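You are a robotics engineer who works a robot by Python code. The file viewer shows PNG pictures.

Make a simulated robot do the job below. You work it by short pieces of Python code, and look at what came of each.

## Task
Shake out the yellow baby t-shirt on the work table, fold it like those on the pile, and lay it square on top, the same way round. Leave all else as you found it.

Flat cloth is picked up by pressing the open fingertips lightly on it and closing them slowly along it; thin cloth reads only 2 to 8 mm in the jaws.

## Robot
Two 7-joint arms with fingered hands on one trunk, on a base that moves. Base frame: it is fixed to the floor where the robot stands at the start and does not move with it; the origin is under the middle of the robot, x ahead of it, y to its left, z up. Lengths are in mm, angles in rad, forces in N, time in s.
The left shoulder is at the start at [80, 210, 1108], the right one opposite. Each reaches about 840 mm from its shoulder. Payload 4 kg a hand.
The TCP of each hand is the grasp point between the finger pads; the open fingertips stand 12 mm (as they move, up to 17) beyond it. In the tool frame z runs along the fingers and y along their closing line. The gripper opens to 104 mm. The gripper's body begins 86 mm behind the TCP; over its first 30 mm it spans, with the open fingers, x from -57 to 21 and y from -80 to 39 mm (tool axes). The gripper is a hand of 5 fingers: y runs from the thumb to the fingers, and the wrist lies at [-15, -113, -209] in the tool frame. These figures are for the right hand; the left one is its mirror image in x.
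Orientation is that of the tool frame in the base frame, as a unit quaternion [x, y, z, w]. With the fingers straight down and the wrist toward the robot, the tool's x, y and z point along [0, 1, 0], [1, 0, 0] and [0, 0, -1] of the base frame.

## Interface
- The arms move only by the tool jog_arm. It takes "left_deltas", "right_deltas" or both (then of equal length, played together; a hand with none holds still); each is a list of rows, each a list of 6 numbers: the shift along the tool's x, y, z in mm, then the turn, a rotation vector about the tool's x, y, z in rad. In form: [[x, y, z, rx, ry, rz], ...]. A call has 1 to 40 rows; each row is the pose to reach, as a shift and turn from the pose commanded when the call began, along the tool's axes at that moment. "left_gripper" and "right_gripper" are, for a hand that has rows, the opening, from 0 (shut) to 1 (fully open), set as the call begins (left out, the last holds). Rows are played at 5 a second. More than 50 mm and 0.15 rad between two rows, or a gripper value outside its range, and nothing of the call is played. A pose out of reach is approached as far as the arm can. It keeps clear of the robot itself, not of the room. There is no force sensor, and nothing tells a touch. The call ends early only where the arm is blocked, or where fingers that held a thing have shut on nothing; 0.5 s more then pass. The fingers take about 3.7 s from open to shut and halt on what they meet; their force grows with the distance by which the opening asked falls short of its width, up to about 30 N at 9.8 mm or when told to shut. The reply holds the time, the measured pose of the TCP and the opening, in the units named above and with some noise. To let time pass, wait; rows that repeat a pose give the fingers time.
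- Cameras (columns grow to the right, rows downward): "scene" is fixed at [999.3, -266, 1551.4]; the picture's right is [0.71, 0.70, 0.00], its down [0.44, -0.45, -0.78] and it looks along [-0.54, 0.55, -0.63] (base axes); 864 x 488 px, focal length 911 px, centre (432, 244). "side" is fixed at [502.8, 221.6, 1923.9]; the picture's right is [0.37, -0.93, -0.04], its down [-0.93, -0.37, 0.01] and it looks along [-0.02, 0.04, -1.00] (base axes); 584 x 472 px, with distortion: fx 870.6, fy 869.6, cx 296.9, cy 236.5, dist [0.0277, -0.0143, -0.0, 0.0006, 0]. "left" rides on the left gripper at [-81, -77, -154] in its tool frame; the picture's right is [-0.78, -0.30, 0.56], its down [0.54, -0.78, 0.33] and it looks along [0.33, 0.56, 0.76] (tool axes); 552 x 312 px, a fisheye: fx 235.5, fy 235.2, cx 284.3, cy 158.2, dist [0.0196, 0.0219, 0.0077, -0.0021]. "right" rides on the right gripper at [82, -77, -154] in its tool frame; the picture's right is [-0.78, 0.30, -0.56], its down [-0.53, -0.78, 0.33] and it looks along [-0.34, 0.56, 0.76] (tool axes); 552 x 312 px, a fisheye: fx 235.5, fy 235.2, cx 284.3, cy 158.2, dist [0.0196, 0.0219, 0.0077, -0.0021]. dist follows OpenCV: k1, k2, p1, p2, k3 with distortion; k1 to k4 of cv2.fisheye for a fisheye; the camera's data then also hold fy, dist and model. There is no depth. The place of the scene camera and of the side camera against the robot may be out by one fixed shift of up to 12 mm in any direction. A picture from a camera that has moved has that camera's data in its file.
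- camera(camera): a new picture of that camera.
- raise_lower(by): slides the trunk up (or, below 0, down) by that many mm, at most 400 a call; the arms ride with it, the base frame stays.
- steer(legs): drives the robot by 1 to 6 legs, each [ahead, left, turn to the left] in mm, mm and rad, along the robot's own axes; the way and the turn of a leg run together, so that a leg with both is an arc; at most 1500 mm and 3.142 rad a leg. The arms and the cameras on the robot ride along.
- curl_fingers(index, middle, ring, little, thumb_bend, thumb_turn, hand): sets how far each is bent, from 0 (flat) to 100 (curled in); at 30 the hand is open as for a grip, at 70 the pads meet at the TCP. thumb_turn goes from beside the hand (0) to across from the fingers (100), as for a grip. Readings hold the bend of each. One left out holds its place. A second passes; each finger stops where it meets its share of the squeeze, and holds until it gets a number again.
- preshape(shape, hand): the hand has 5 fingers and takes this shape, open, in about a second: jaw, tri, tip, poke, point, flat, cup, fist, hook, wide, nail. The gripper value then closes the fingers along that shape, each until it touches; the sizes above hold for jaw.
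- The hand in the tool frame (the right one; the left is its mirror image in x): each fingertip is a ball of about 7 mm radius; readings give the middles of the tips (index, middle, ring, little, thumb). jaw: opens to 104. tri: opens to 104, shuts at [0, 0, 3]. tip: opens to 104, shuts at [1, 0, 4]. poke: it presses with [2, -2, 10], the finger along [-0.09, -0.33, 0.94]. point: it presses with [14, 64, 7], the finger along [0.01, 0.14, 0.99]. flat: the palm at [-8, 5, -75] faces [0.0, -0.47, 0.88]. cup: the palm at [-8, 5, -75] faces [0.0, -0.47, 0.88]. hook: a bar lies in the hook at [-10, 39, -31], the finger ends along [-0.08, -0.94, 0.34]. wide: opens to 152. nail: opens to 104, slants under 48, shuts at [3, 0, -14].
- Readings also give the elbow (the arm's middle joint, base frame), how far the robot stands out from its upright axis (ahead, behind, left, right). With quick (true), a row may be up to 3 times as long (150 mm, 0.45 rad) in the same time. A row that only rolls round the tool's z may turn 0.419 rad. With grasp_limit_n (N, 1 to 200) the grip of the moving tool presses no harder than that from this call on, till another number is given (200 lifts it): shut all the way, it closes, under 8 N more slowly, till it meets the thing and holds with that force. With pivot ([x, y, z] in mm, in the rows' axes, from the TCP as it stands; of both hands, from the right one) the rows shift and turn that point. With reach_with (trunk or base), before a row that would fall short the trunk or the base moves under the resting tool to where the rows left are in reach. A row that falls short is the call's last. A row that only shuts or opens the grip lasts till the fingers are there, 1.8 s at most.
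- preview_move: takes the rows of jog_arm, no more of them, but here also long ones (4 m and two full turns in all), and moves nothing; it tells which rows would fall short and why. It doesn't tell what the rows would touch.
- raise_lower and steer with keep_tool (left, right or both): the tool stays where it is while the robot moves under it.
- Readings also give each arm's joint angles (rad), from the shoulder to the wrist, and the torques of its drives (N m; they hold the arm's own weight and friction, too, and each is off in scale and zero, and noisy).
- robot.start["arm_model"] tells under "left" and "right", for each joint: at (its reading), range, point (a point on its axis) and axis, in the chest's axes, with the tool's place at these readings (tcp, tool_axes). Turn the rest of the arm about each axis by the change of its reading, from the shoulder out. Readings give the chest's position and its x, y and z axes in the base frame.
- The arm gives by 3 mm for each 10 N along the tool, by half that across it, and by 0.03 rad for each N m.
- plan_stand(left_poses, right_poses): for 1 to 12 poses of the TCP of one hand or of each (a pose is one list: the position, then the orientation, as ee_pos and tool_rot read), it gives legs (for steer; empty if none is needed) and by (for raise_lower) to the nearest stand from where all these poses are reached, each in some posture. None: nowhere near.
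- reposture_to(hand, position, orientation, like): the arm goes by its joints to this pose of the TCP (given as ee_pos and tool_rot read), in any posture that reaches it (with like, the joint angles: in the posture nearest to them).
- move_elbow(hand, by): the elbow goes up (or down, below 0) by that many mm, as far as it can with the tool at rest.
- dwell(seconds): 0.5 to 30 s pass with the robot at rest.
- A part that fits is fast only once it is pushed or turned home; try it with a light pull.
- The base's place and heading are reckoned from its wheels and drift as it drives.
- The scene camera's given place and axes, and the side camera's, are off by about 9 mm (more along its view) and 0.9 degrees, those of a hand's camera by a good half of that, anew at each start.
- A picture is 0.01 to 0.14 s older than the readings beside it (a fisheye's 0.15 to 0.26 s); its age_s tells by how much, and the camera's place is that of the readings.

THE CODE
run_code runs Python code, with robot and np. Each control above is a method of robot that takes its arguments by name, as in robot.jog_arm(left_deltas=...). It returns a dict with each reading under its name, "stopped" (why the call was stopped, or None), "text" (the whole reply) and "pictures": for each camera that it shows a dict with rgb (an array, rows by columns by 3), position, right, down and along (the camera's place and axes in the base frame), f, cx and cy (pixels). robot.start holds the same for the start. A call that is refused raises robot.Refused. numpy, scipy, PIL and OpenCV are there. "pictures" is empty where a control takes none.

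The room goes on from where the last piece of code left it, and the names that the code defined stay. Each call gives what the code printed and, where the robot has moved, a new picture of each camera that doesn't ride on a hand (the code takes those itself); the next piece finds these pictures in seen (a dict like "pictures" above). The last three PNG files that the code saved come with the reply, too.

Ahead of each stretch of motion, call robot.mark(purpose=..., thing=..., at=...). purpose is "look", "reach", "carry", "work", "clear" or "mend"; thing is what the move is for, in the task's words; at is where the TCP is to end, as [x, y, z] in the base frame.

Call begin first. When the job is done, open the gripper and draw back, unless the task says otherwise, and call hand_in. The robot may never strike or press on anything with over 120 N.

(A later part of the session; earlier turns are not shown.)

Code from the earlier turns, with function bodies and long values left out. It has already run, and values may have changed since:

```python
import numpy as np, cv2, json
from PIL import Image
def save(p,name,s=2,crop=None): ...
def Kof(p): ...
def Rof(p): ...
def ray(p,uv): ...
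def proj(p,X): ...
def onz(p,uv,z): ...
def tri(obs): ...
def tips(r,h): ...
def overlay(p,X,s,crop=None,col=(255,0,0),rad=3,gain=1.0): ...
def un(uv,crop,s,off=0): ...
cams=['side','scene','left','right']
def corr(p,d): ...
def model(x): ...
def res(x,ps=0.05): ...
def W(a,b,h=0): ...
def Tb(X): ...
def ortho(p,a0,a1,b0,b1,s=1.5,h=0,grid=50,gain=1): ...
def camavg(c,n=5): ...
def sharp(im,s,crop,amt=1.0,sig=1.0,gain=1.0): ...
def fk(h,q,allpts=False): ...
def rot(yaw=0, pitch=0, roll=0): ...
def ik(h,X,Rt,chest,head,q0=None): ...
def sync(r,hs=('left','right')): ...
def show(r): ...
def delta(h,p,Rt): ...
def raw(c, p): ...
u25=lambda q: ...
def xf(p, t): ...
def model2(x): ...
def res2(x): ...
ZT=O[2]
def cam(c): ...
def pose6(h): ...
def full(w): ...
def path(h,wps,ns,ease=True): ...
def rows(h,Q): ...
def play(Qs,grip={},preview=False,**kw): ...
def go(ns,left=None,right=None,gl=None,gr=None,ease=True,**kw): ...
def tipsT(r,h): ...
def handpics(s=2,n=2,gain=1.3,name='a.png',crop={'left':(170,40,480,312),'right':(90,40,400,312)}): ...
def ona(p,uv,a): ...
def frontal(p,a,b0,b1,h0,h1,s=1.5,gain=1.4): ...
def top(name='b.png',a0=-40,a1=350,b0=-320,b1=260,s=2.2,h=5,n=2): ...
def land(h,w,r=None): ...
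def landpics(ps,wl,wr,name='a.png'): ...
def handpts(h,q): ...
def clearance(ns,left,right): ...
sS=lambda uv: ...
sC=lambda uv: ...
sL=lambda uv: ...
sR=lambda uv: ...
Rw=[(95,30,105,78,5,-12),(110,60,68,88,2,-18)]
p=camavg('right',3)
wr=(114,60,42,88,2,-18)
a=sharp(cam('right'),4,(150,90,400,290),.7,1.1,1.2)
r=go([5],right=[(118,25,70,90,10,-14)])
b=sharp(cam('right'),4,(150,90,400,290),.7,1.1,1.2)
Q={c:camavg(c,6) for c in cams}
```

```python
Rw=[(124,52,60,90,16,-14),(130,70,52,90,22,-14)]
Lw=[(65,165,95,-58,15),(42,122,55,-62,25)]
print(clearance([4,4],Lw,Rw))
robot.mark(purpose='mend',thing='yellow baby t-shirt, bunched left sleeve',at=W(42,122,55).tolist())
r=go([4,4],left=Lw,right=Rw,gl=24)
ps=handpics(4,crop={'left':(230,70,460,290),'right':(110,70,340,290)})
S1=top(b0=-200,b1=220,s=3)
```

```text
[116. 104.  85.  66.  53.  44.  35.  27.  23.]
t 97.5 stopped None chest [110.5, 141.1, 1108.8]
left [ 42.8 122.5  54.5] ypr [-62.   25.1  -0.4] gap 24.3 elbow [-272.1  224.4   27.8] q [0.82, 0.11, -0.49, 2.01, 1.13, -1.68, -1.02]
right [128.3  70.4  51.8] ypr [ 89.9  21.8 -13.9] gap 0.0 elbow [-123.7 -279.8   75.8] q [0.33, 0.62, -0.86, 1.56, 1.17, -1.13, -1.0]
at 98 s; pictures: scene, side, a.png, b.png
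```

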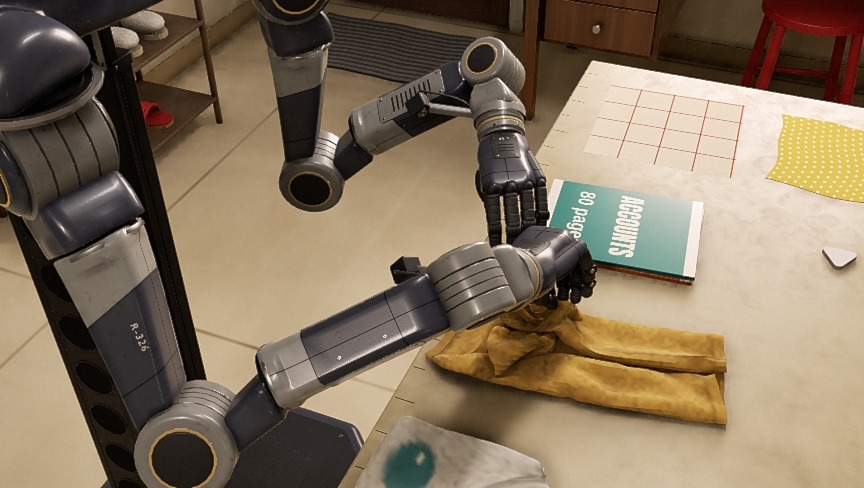

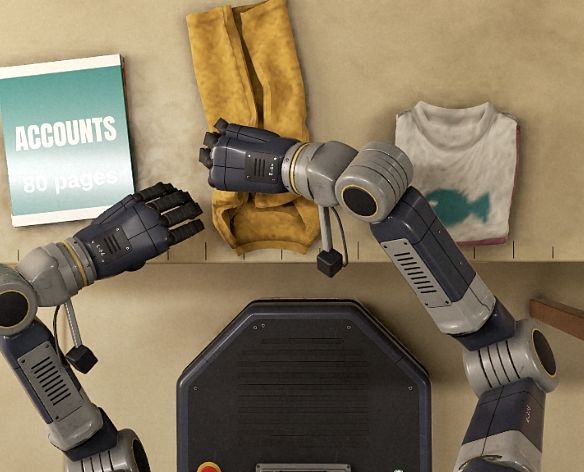

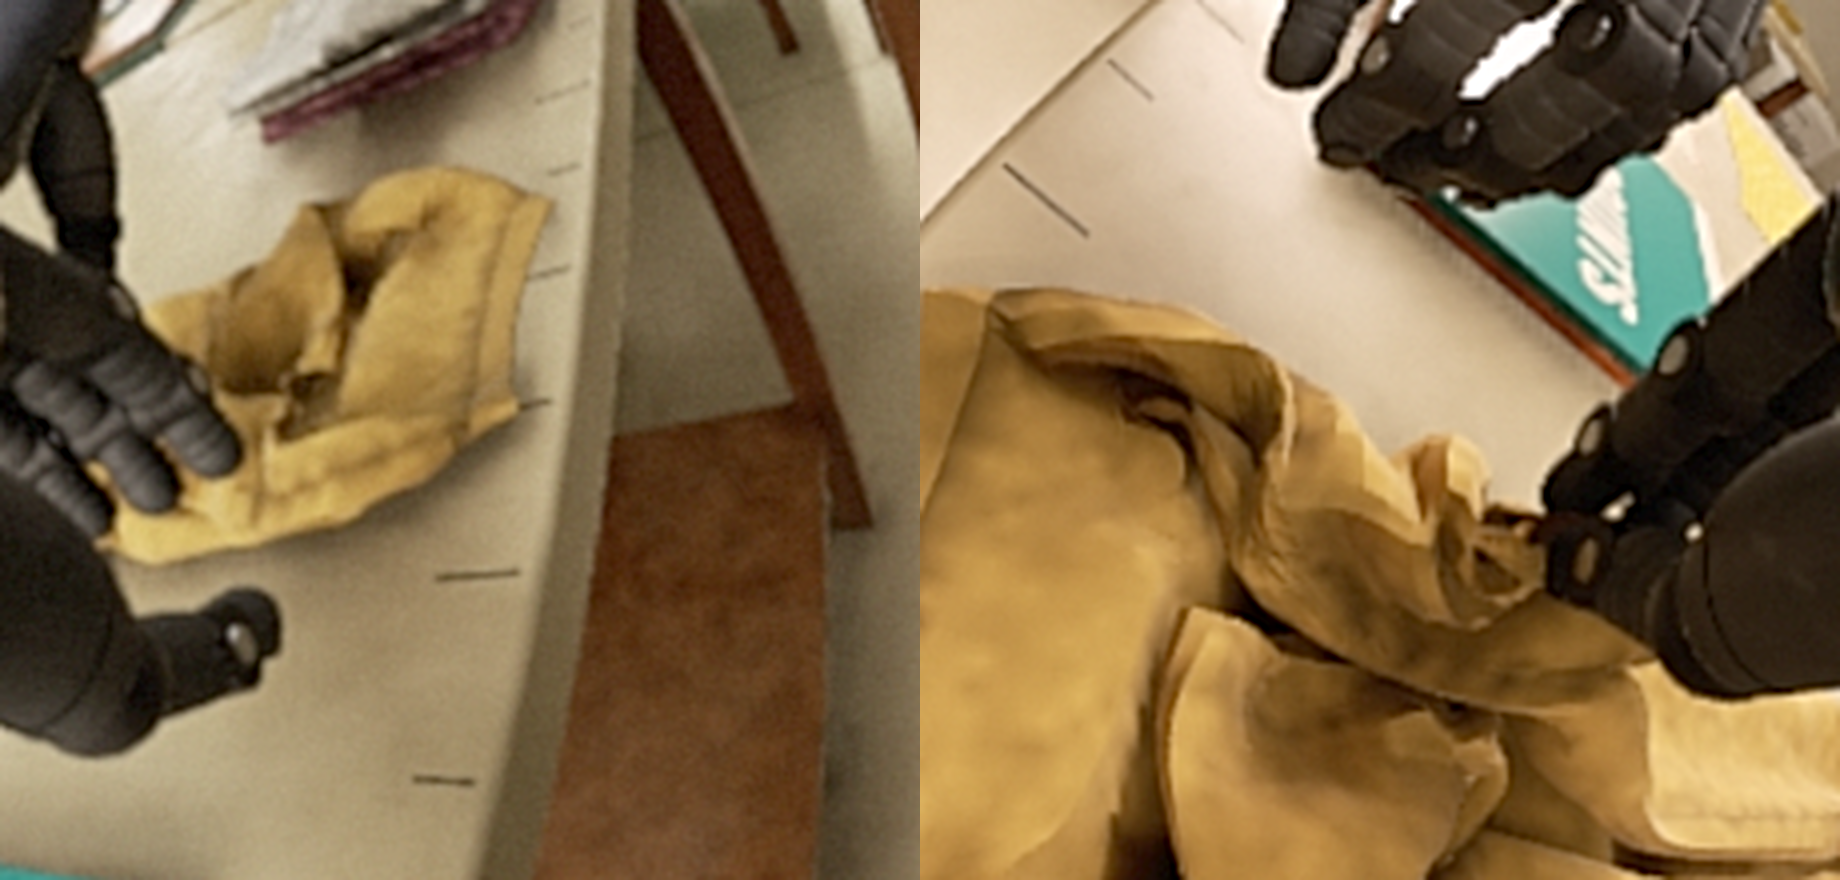

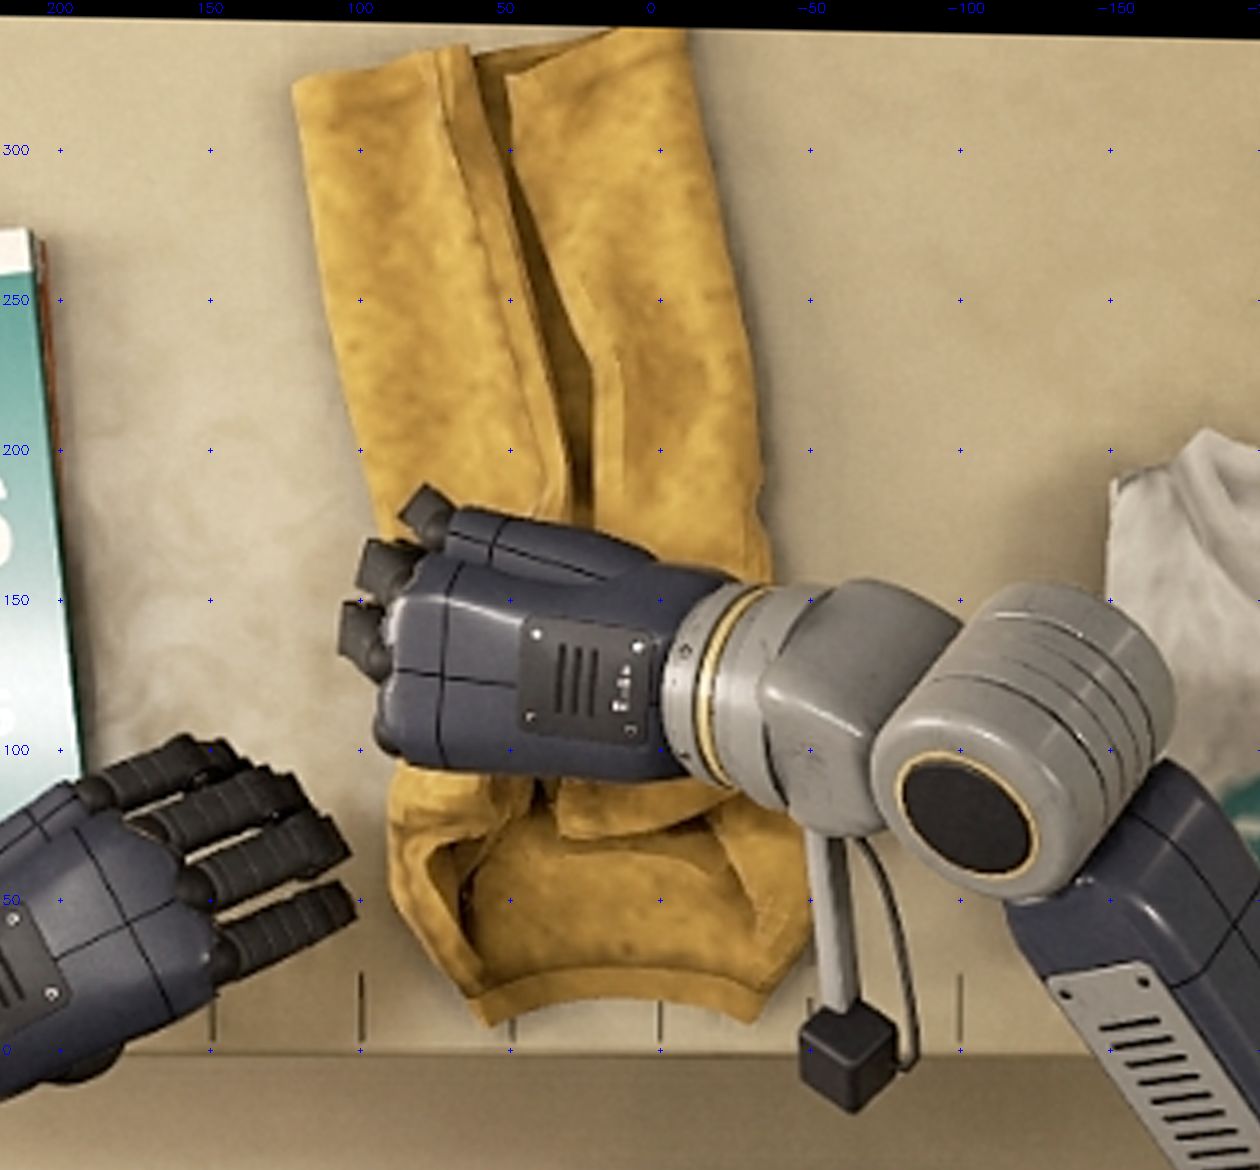

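```python
Lw=[(38,94,40,-72,10),(38,88,12,-75,4)];Rw=[(134,66,52,90,22,-10),(137,62,51,90,22,-8)]
print(clearance([3,3],Lw,Rw))
robot.mark(purpose='mend',thing='yellow baby t-shirt, bunched left sleeve',at=W(158,45,46).tolist())
r=go([3,3],left=Lw,right=Rw)
print(tipsT(r,'left')[[0,1,2,4]])
a=sharp(cam('right'),4,(110,70,340,290),.7,1.1,1.3)
r=go([4],right=[(160,46,47,90,22,-4)])
b=sharp(camavg('right',2),4,(110,70,340,290),.7,1.1,1.3)
Image.fromarray(np.hstack([a,b])).save('a.png')
Image.fromarray(np.hstack([sharp(camavg('left',2),4,(200,40,460,290),1,1.1,1.3),sharp(cam('scene'),5,(420,220,620,420),.3,1,1.3)])).save('b.png')
```

```text
[23. 11.  2.  5.  8. 10. 11.]
t 99.3 stopped None chest [110.6, 141.1, 1108.8]
left [38.7 88.6 12.7] ypr [-75.    4.3   0. ] gap 24.3 elbow [-220.7  260.3   36.8] q [0.61, 0.3, -0.68, 1.91, 0.88, -1.74, -0.9]
right [135.6  62.3  50.7] ypr [90.  21.4 -8. ] gap 0.0 elbow [-106.1 -281.3   87.8] q [0.31, 0.69, -0.83, 1.45, 1.28, -1.21, -1.02]
[[ 37.9  68.3  10. ]
 [ 54.5  73.4  11.4]
 [ 70.7  75.6  13.5]
 [ 33.5 108.1   7.4]]
t 100.5 stopped None chest [110.7, 141.1, 1108.8]
left [38.7 88.6 12.7] ypr [-75.    4.3   0. ] gap 24.8 elbow [-221.7  260.7   36.8] q [0.61, 0.3, -0.68, 1.91, 0.88, -1.74, -0.9]
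right [158.1  46.6  47. ] ypr [89.8 21.8 -3.6] gap 0.0 elbow [ -86.8 -281.2  101.8] q [0.28, 0.77, -0.78, 1.29, 1.39, -1.27, -1.09]
at 101 s; pictures: scene, side, a.png
```

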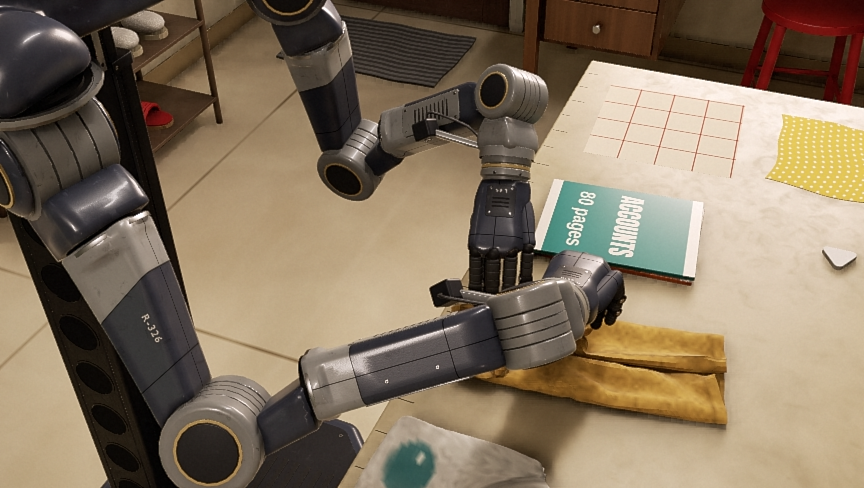

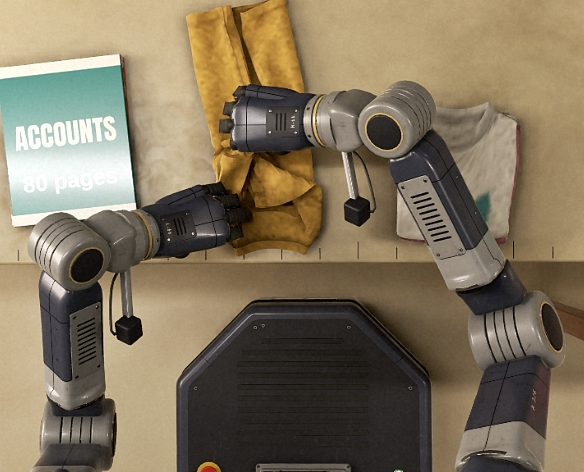

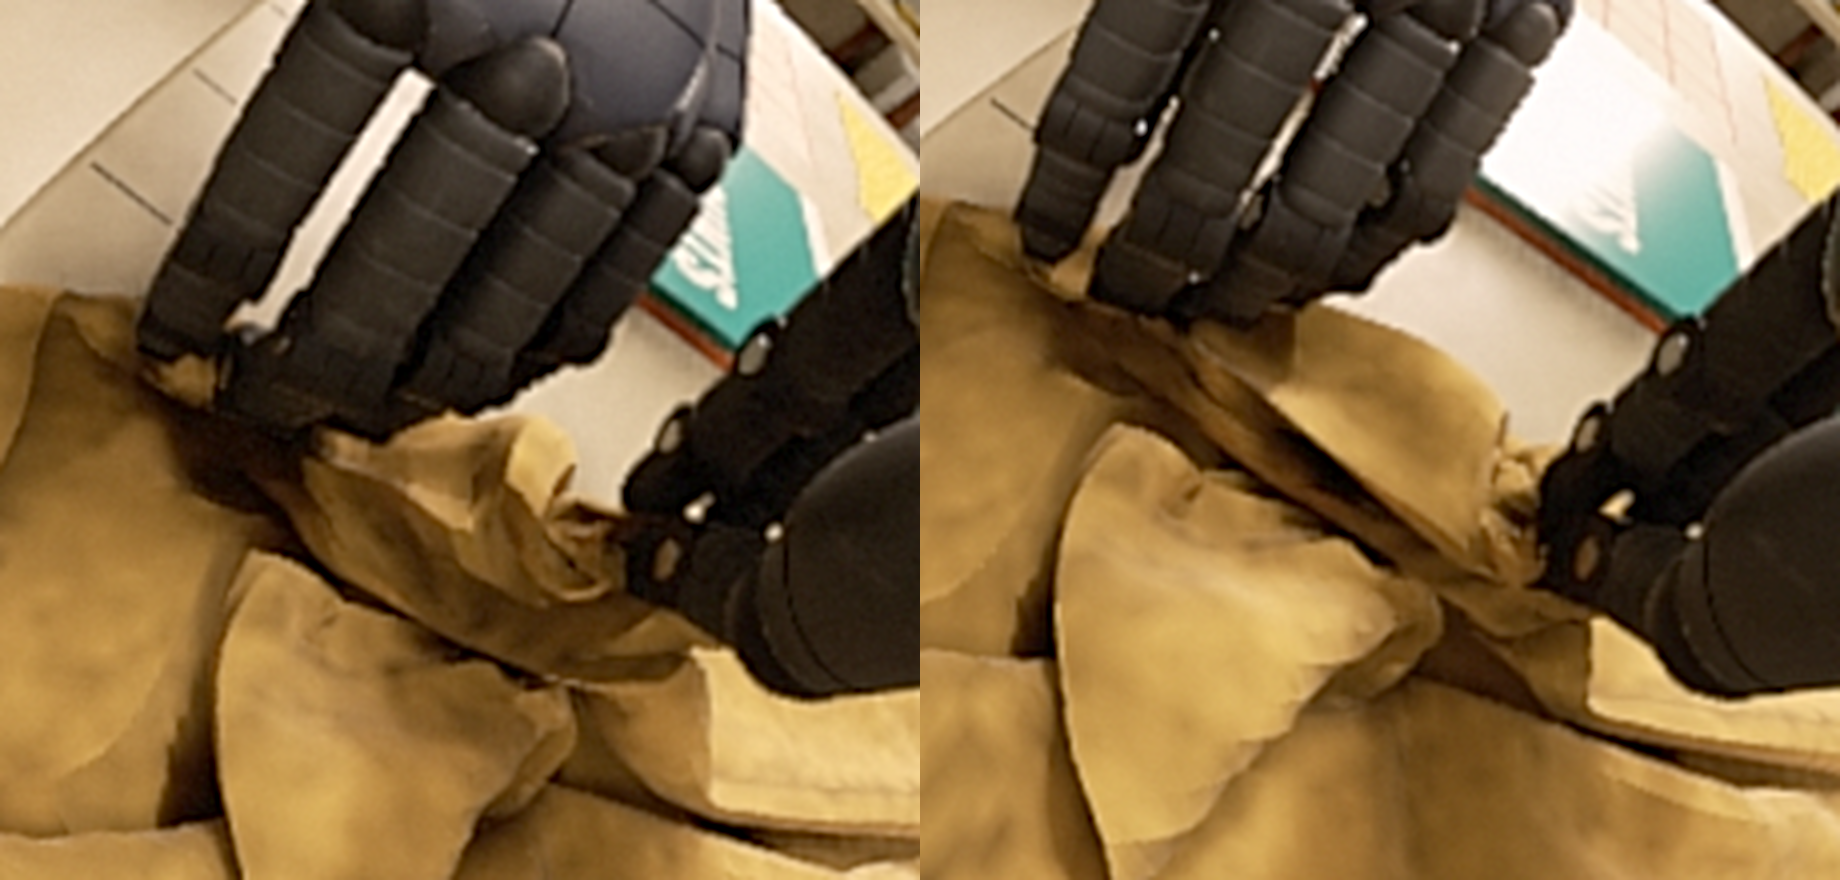

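```python
robot.mark(purpose='mend',thing='yellow baby t-shirt, bunched left sleeve',at=W(150,18,32).tolist())
r=go([4],right=[(151,18,32,90,18,-4)])
a=sharp(camavg('right',2),4,(110,70,340,290),.7,1.1,1.3)
robot.mark(purpose='clear',thing='yellow baby t-shirt',at=W(220,-70,120).tolist())
Rw=[(152,10,36,90,18,-4),(156,0,70,88,16,-3),(215,-80,120,50,8,0)]
Lw=[(38,88,12,-75,4),(38,100,55,-72,8),(170,185,120,-45,8)]
print(clearance([4,3,7],Lw,Rw))
r=go([4,3,7],left=Lw,right=Rw,gr=32,gl=32)
Image.fromarray(np.hstack([a,sharp(camavg('scene',2),4,(400,240,750,460),.3,1,1.3)])).save('a.png')
ps=handpics(3,crop={'left':(200,0,530,312),'right':(40,0,370,312)},name='c.png')
S1=top(b0=-200,b1=220,s=3)
```

```text
t 102.2 stopped None chest [110.7, 141.1, 1108.8]
left [38.7 88.6 12.8] ypr [-75.    4.3   0. ] gap 25.4 elbow [-221.7  260.7   36.8] q [0.61, 0.3, -0.68, 1.91, 0.88, -1.74, -0.9]
right [149.9  18.2  32.1] ypr [89.8 17.6 -3.9] gap 0.0 elbow [ -98.3 -291.8   95.8] q [0.35, 0.74, -0.81, 1.35, 1.33, -1.33, -1.08]
[ 34.  35.  36.  38.  40.  43.  50.  58.  70.  90. 113. 133. 155. 174. 185.]
t 105.7 stopped None chest [111.3, 141.4, 1108.7]
left [171.3 185.2 119.4] ypr [-45.3   8.   -0.3] gap 30.8 elbow [-124.5  320.7   93.8] q [0.6, 0.74, -0.48, 1.7, 0.92, -1.67, -0.5]
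right [214.7 -79.2 120. ] ypr [50.2  7.7  0.1] gap 33.2 elbow [ -71.5 -327.9  136.8] q [0.46, 0.93, -0.76, 1.52, 0.98, -1.41, -0.3]
at 106 s; pictures: scene, side, c.png, b.png
```

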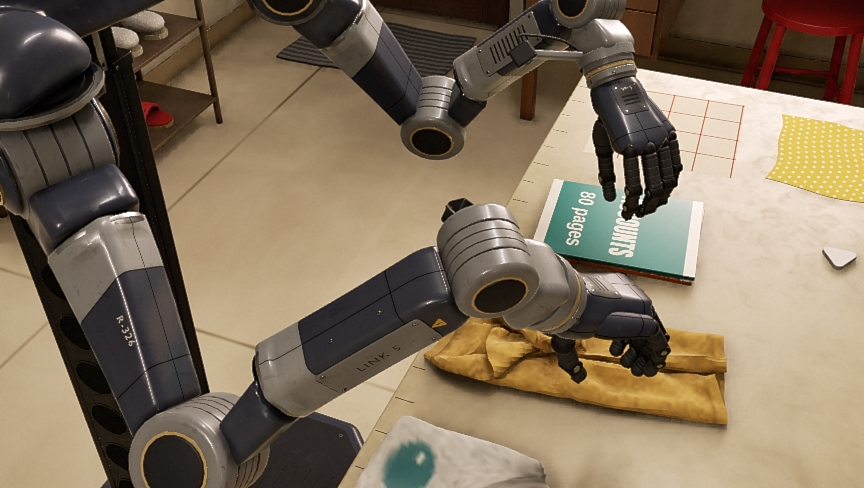

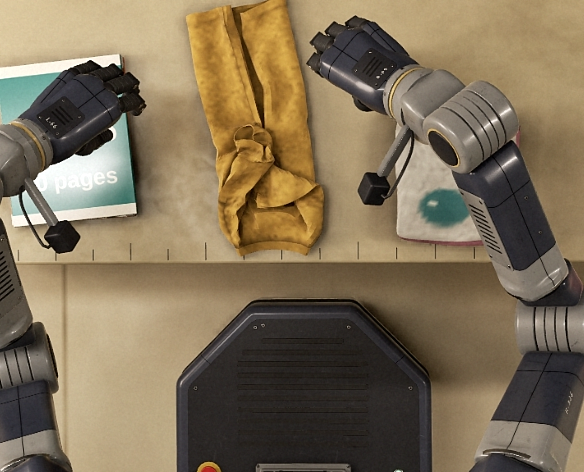

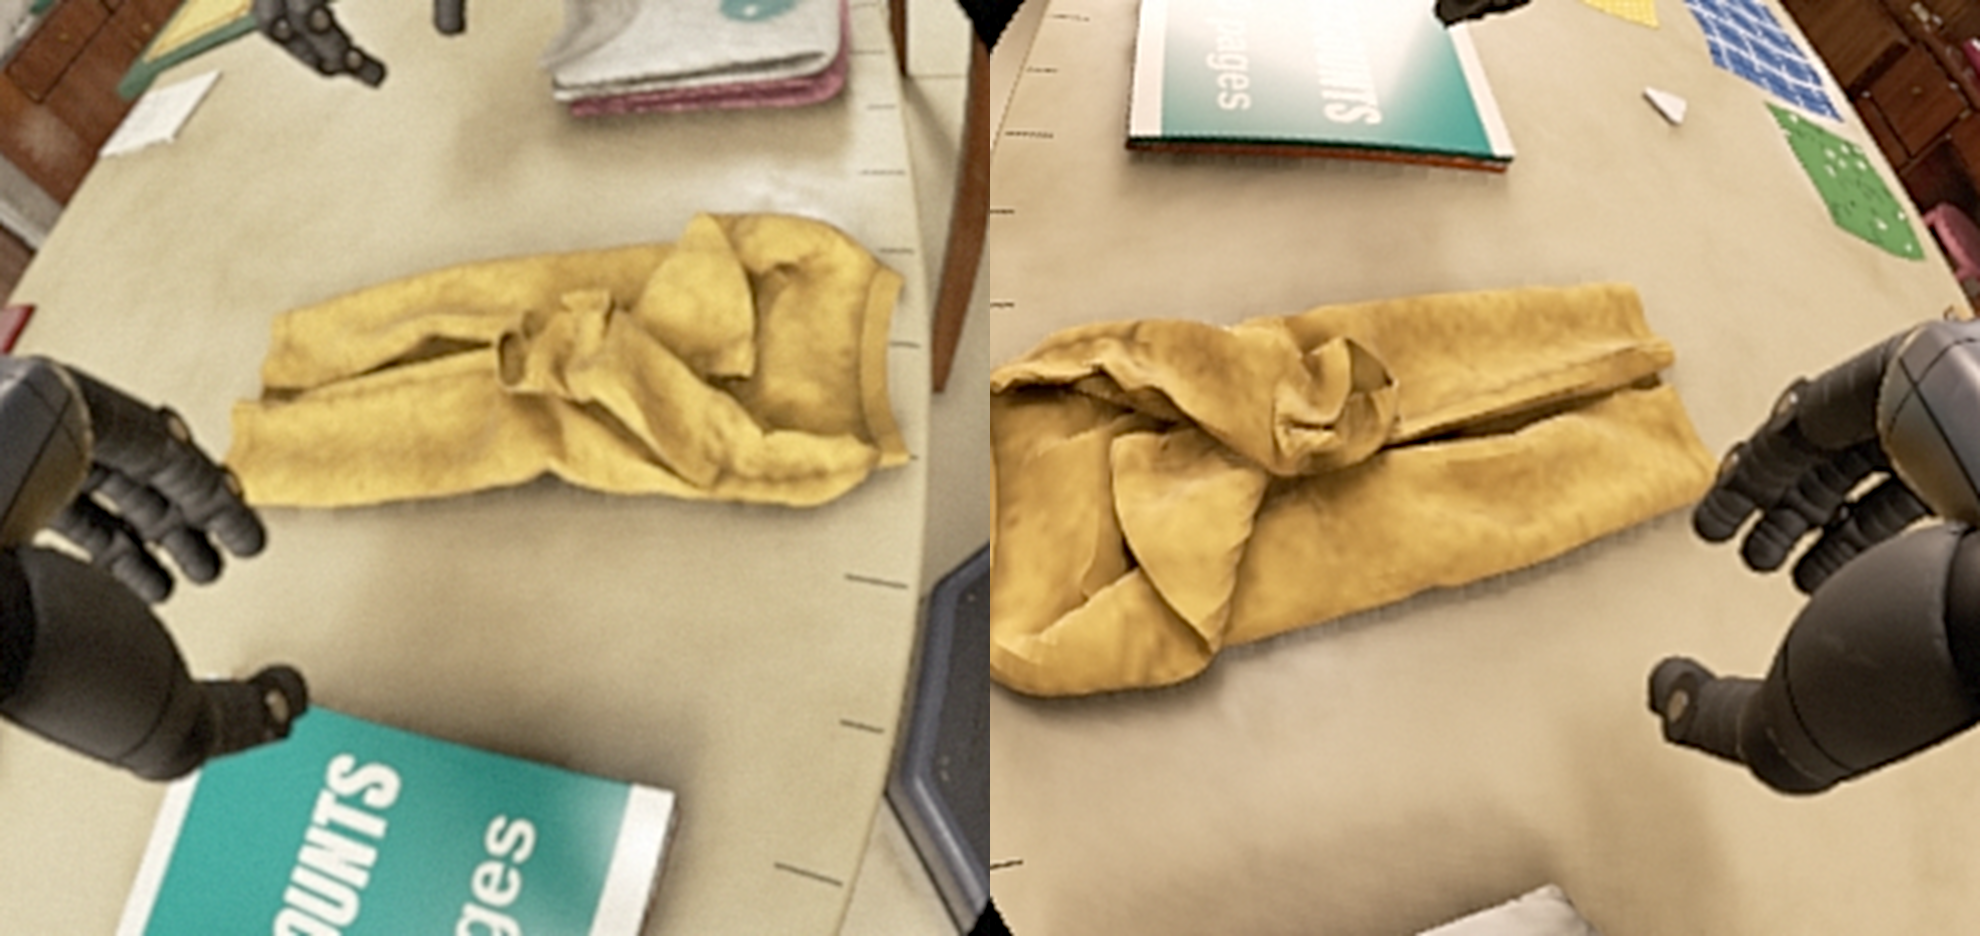

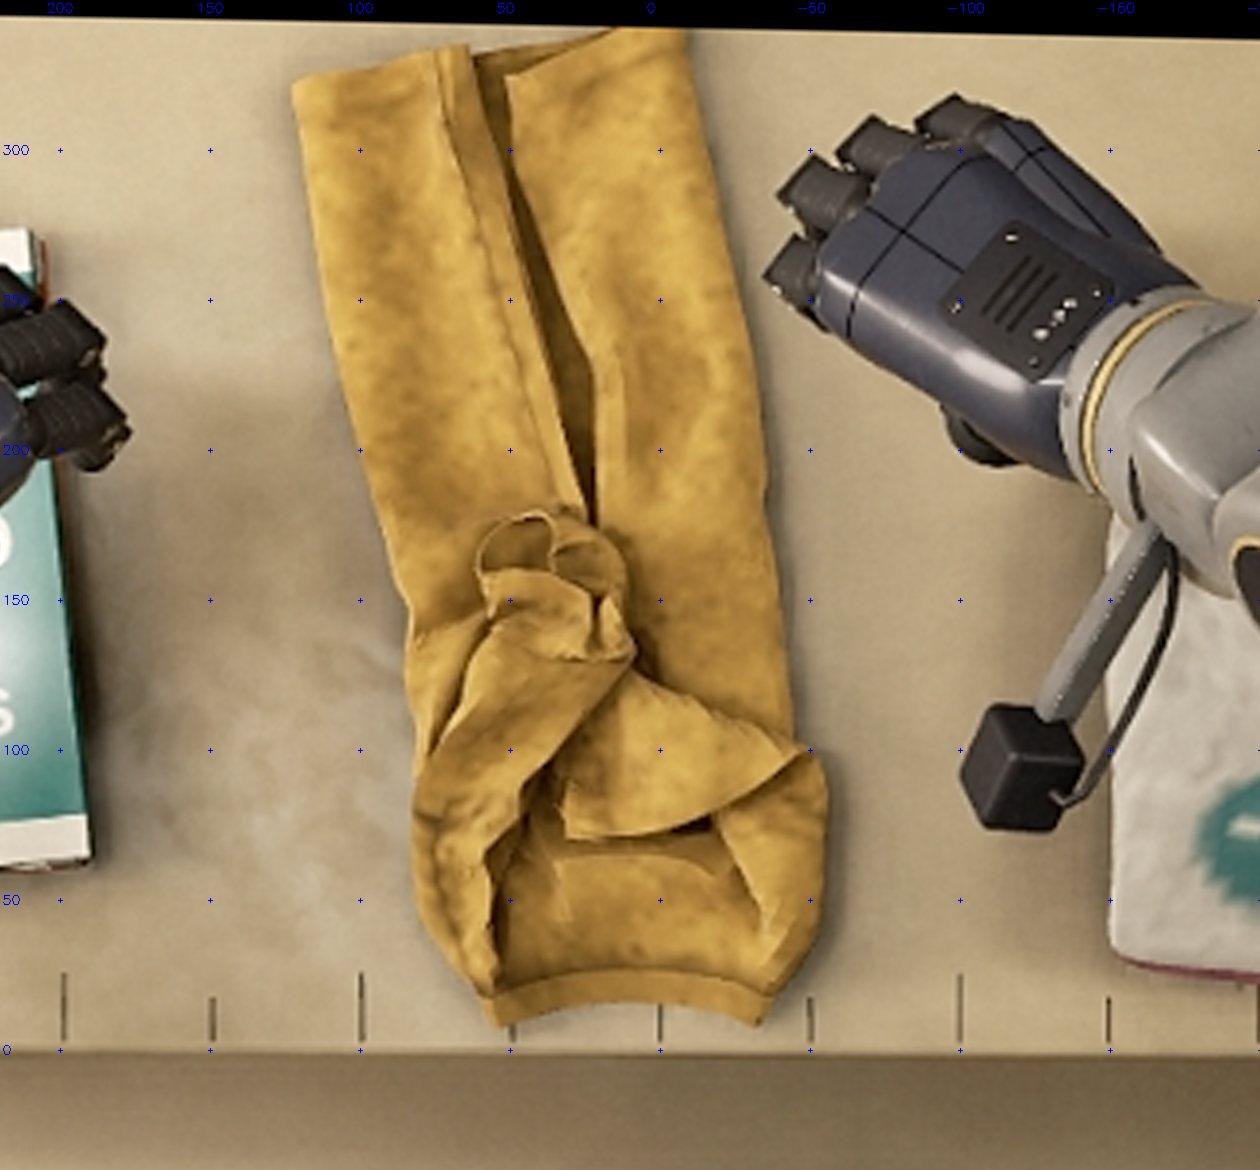

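```python
Q={c:camavg(c,6) for c in cams}
Image.fromarray(sharp(Q['side'],10,(195,60,335,200),.6,1,1.25)).save('a.png')
Image.fromarray(np.hstack([sharp(Q['right'],10,(95,90,205,175),.9,1.1,1.2),sharp(Q['left'],10,(335,75,425,160),1.2,1.1,1.)])).save('b.png')
Image.fromarray(np.vstack([sharp(Q['right'],8,(140,80,300,190),.9,1.1,1.2),sharp(Q['scene'],8,(590,320,750,435),.3,1,1.2)])).save('c.png')
```

```text
at 106 s; pictures: a.png, b.png, c.png
```

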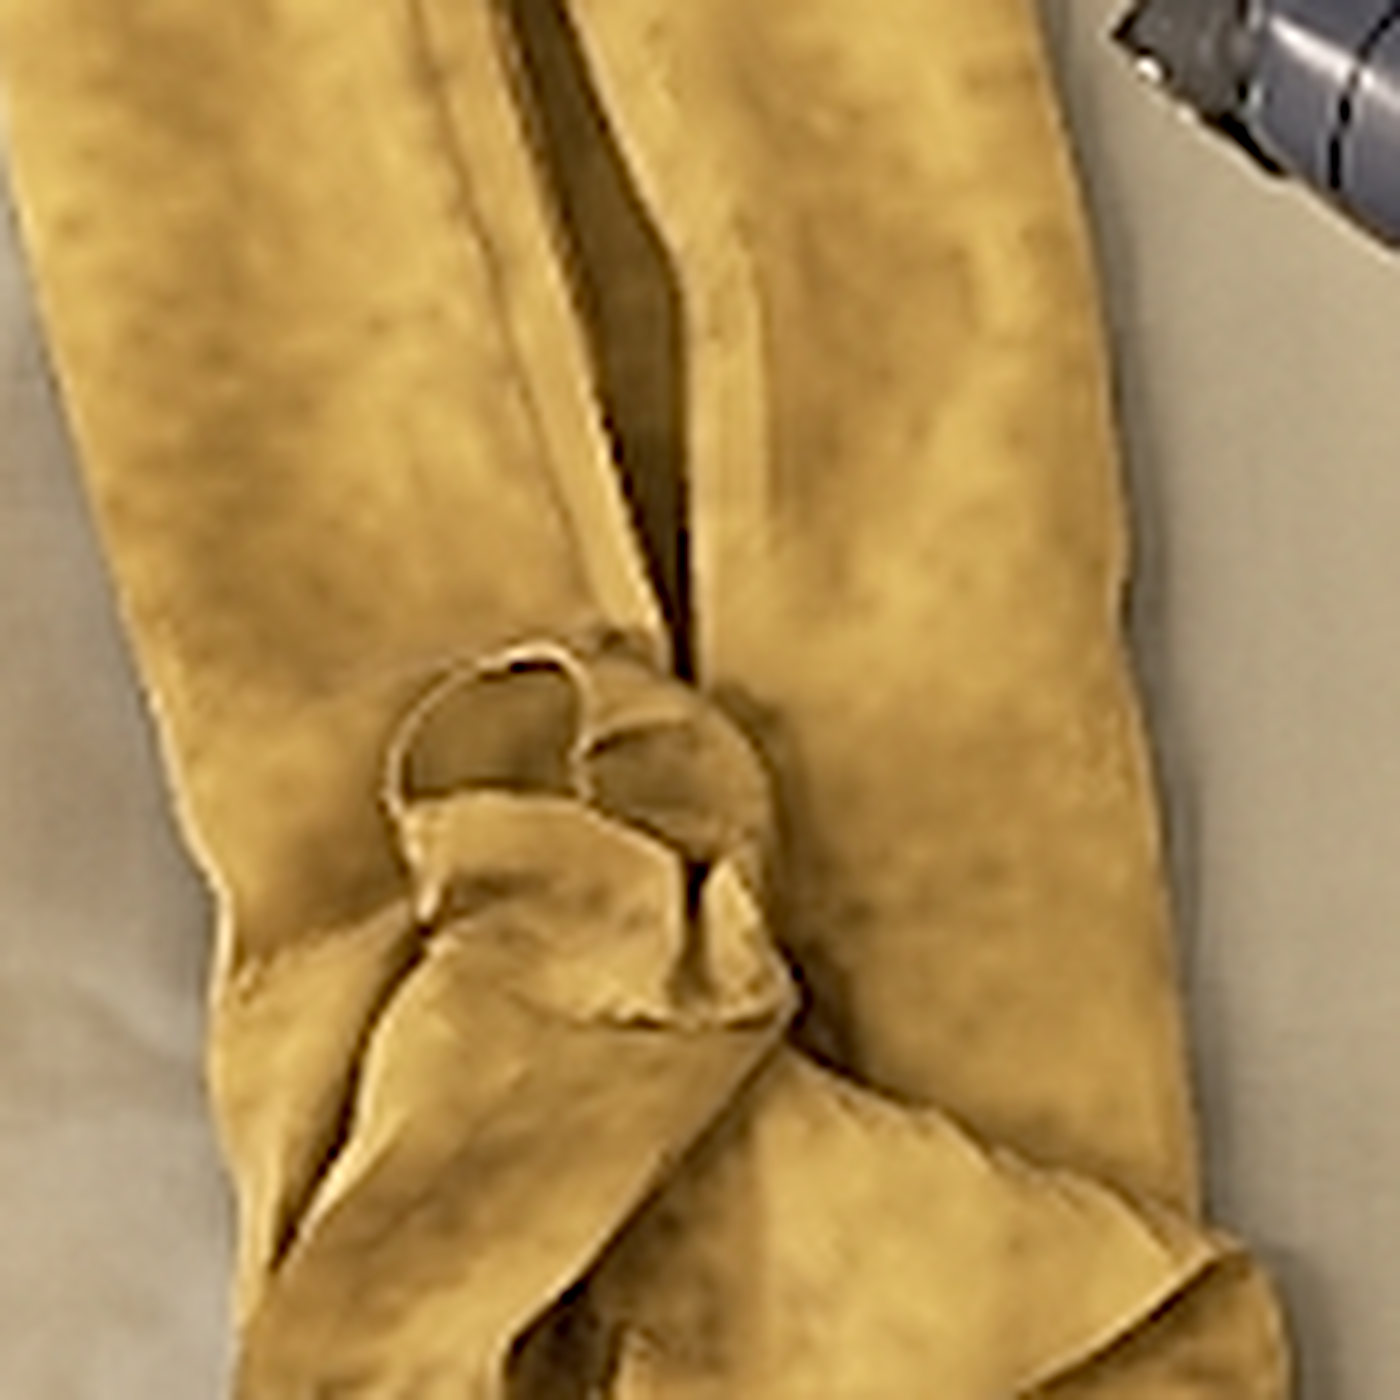

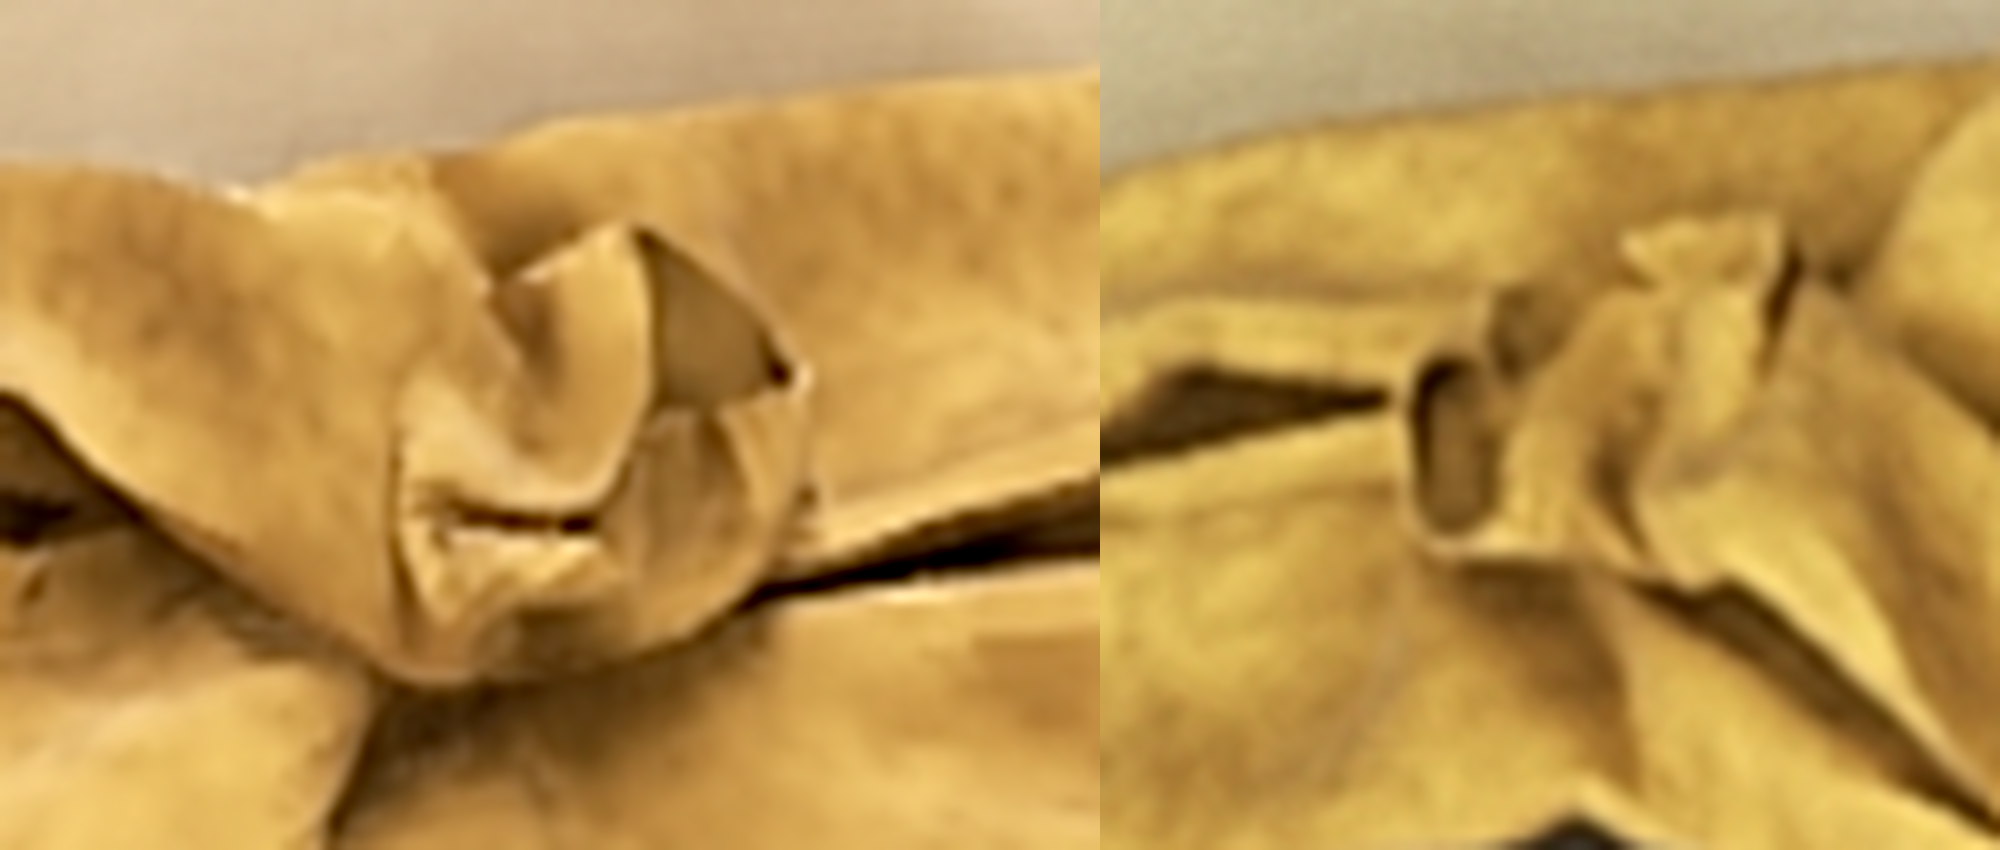

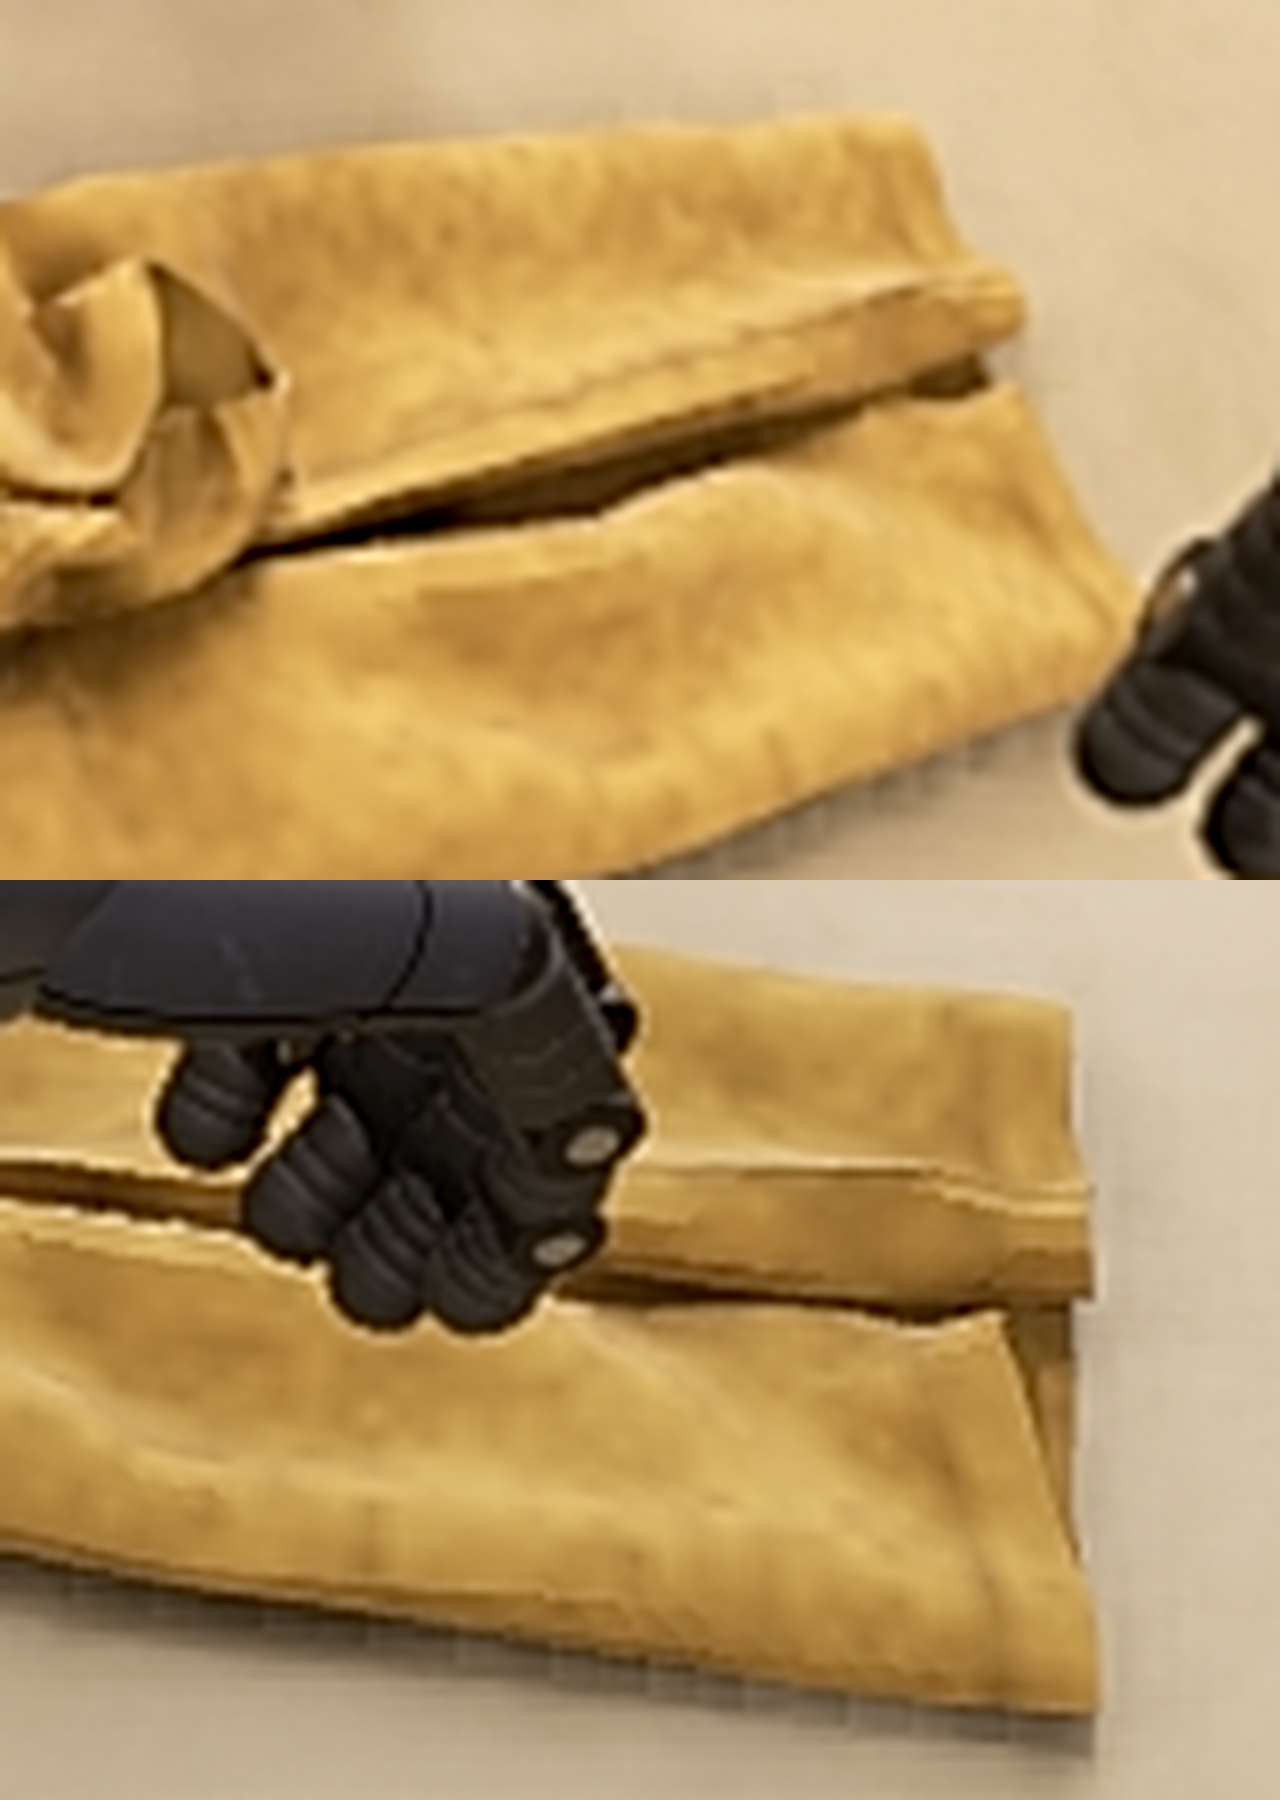

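```python
sS=lambda uv:un(uv,(195,60),10); sR=lambda uv:un(uv,(95,90),10); sL=lambda uv:un(uv,(335,75),10,1100); sR2=lambda uv:un(uv,(140,80),8); sC2=lambda uv:un((uv[0],uv[1]-880),(590,320),8)
for n,o in {'rim left':[(Q['side'],sS((392,800))),(Q['right'],sR((632,228))),(Q['left'],sL((1490,550)))],
 'rim far':[(Q['side'],sS((545,648))),(Q['right'],sR((805,378))),(Q['left'],sL((1408,390)))],
 'rim right':[(Q['side'],sS((700,865))),(Q['right'],sR((600,525))),(Q['left'],sL((1640,280)))],
 'kink':[(Q['side'],sS((790,1010))),(Q['right'],sR((400,640))),(Q['left'],sL((1795,240)))],
 'r flap edge':[(Q['side'],sS((682,268))),(Q['right'],sR2((600,512)))],
 'r flap corner':[(Q['right'],sR2((1010,385))),(Q['scene'],sC2((1002,1312))),(Q['side'],(240.3,13))],
 'l flap corner':[(Q['right'],sR2((1022,325))),(Q['scene'],sC2((1092,1290))),(Q['side'],(231,5.5))],
 'hem l':[(Q['right'],sR2((912,120))),(Q['scene'],sC2((1072,1005))),(Q['side'],(185.3,16))],
 'hem r':[(Q['right'],sR2((1140,595))),(Q['scene'],sC2((1098,1700)))]}.items():
    X,e=tri(o);print(n,Tb(X),e)
for hh in (8,14,20): print(hh,Tb(onz(Q['right'],[sR2(q) for q in [(400,515),(600,450),(800,395)]],ZT+hh))[:,:2].tolist())
print(Tb(onz(Q['side'],[sS(q) for q in [(660,640),(590,360),(520,100)]],ZT+14)))
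```

```text
rim left [156.3  58.6  35.5] [1.3, 0.9, 0.7]
rim far [173.9  37.7  37.5] [1.4, 0.9, 0.7]
rim right [147.   19.1  37.6] [1.3, 1.4, 1.4]
kink [127.8   8.9  33.5] [2.5, 2.3, 0.8]
r flap edge [224.1  21.2  27. ] [1.0, 1.0]
r flap corner [321.5  50.7  17.4] [1.5, 0.7, 1.1]
l flap corner [332.   64.1  14.7] [3.7, 1.8, 2.2]
hem l [321.6 120.3  13.2] [2.0, 0.8, 2.3]
hem r [347.8   9.6  -1.1] [5.3, 5.3]
8 [[198.7199954970609, 32.44055088642508], [236.59752499565843, 43.58404228455245], [279.8787422637145, 54.87749065247858]]
14 [[196.28136115080426, 29.268447405885993], [233.25237519985743, 40.145243820259445], [275.497751623805, 51.16840831382316]]
20 [[193.8427268045476, 26.096343925346908], [229.90722540405642, 36.706445355966494], [271.1167609838953, 47.459325975167815]]
[[179.   24.8  14. ]
 [215.4  33.6  14. ]
 [249.1  42.4  14. ]]
at 106 s; pictures: none, as the robot has not moved
```

```python
robot.mark(purpose='mend',thing='yellow baby t-shirt, left side folded too far',at=W(211,100,18).tolist())
Lw=[(212,100,75,-70,4),(218,77,40,-76,3),(218,76,18,-76,3),(212,100,18,-76,3)]
Rw=[(225,-85,118,46,6),(232,-90,115,44,5),(235,-92,114,43,5),(238,-92,113,42,5)]
ns=[7,3,3,5]
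print(clearance(ns,Lw,Rw))
r=go(ns,left=Lw,gl=80)
print(tipsT(r,'left'))
ps=handpics(3,crop={'left':(200,0,530,312),'right':(40,0,370,312)})
S1=top(b0=-200,b1=220,s=3)
```

```text
[185. 177. 165. 151. 136. 123. 112. 104.  99.  96.  97. 102. 106. 107. 110. 115. 122. 127. 130.]
t 109.6 stopped None chest [111.6, 141.3, 1108.0]
left [212.4  99.5  17.2] ypr [-76.2   3.3  -0.3] gap 80.2 elbow [-78.4 293.3 115.8] q [0.36, 0.85, -0.6, 1.15, 1.08, -1.52, -1.04]
right [214.6 -79.2 120. ] ypr [50.3  7.6 -0. ] gap 33.2 elbow [ -71.5 -327.9  136.8] q [0.46, 0.93, -0.76, 1.52, 0.98, -1.41, -0.3]
[[218.3  52.3  15.3]
 [234.7  55.7  16.4]
 [250.2  60.   20.1]
 [265.6  64.5  34.5]
 [200.8 145.7  11.5]]
at 110 s; pictures: scene, side, a.png, b.png
```

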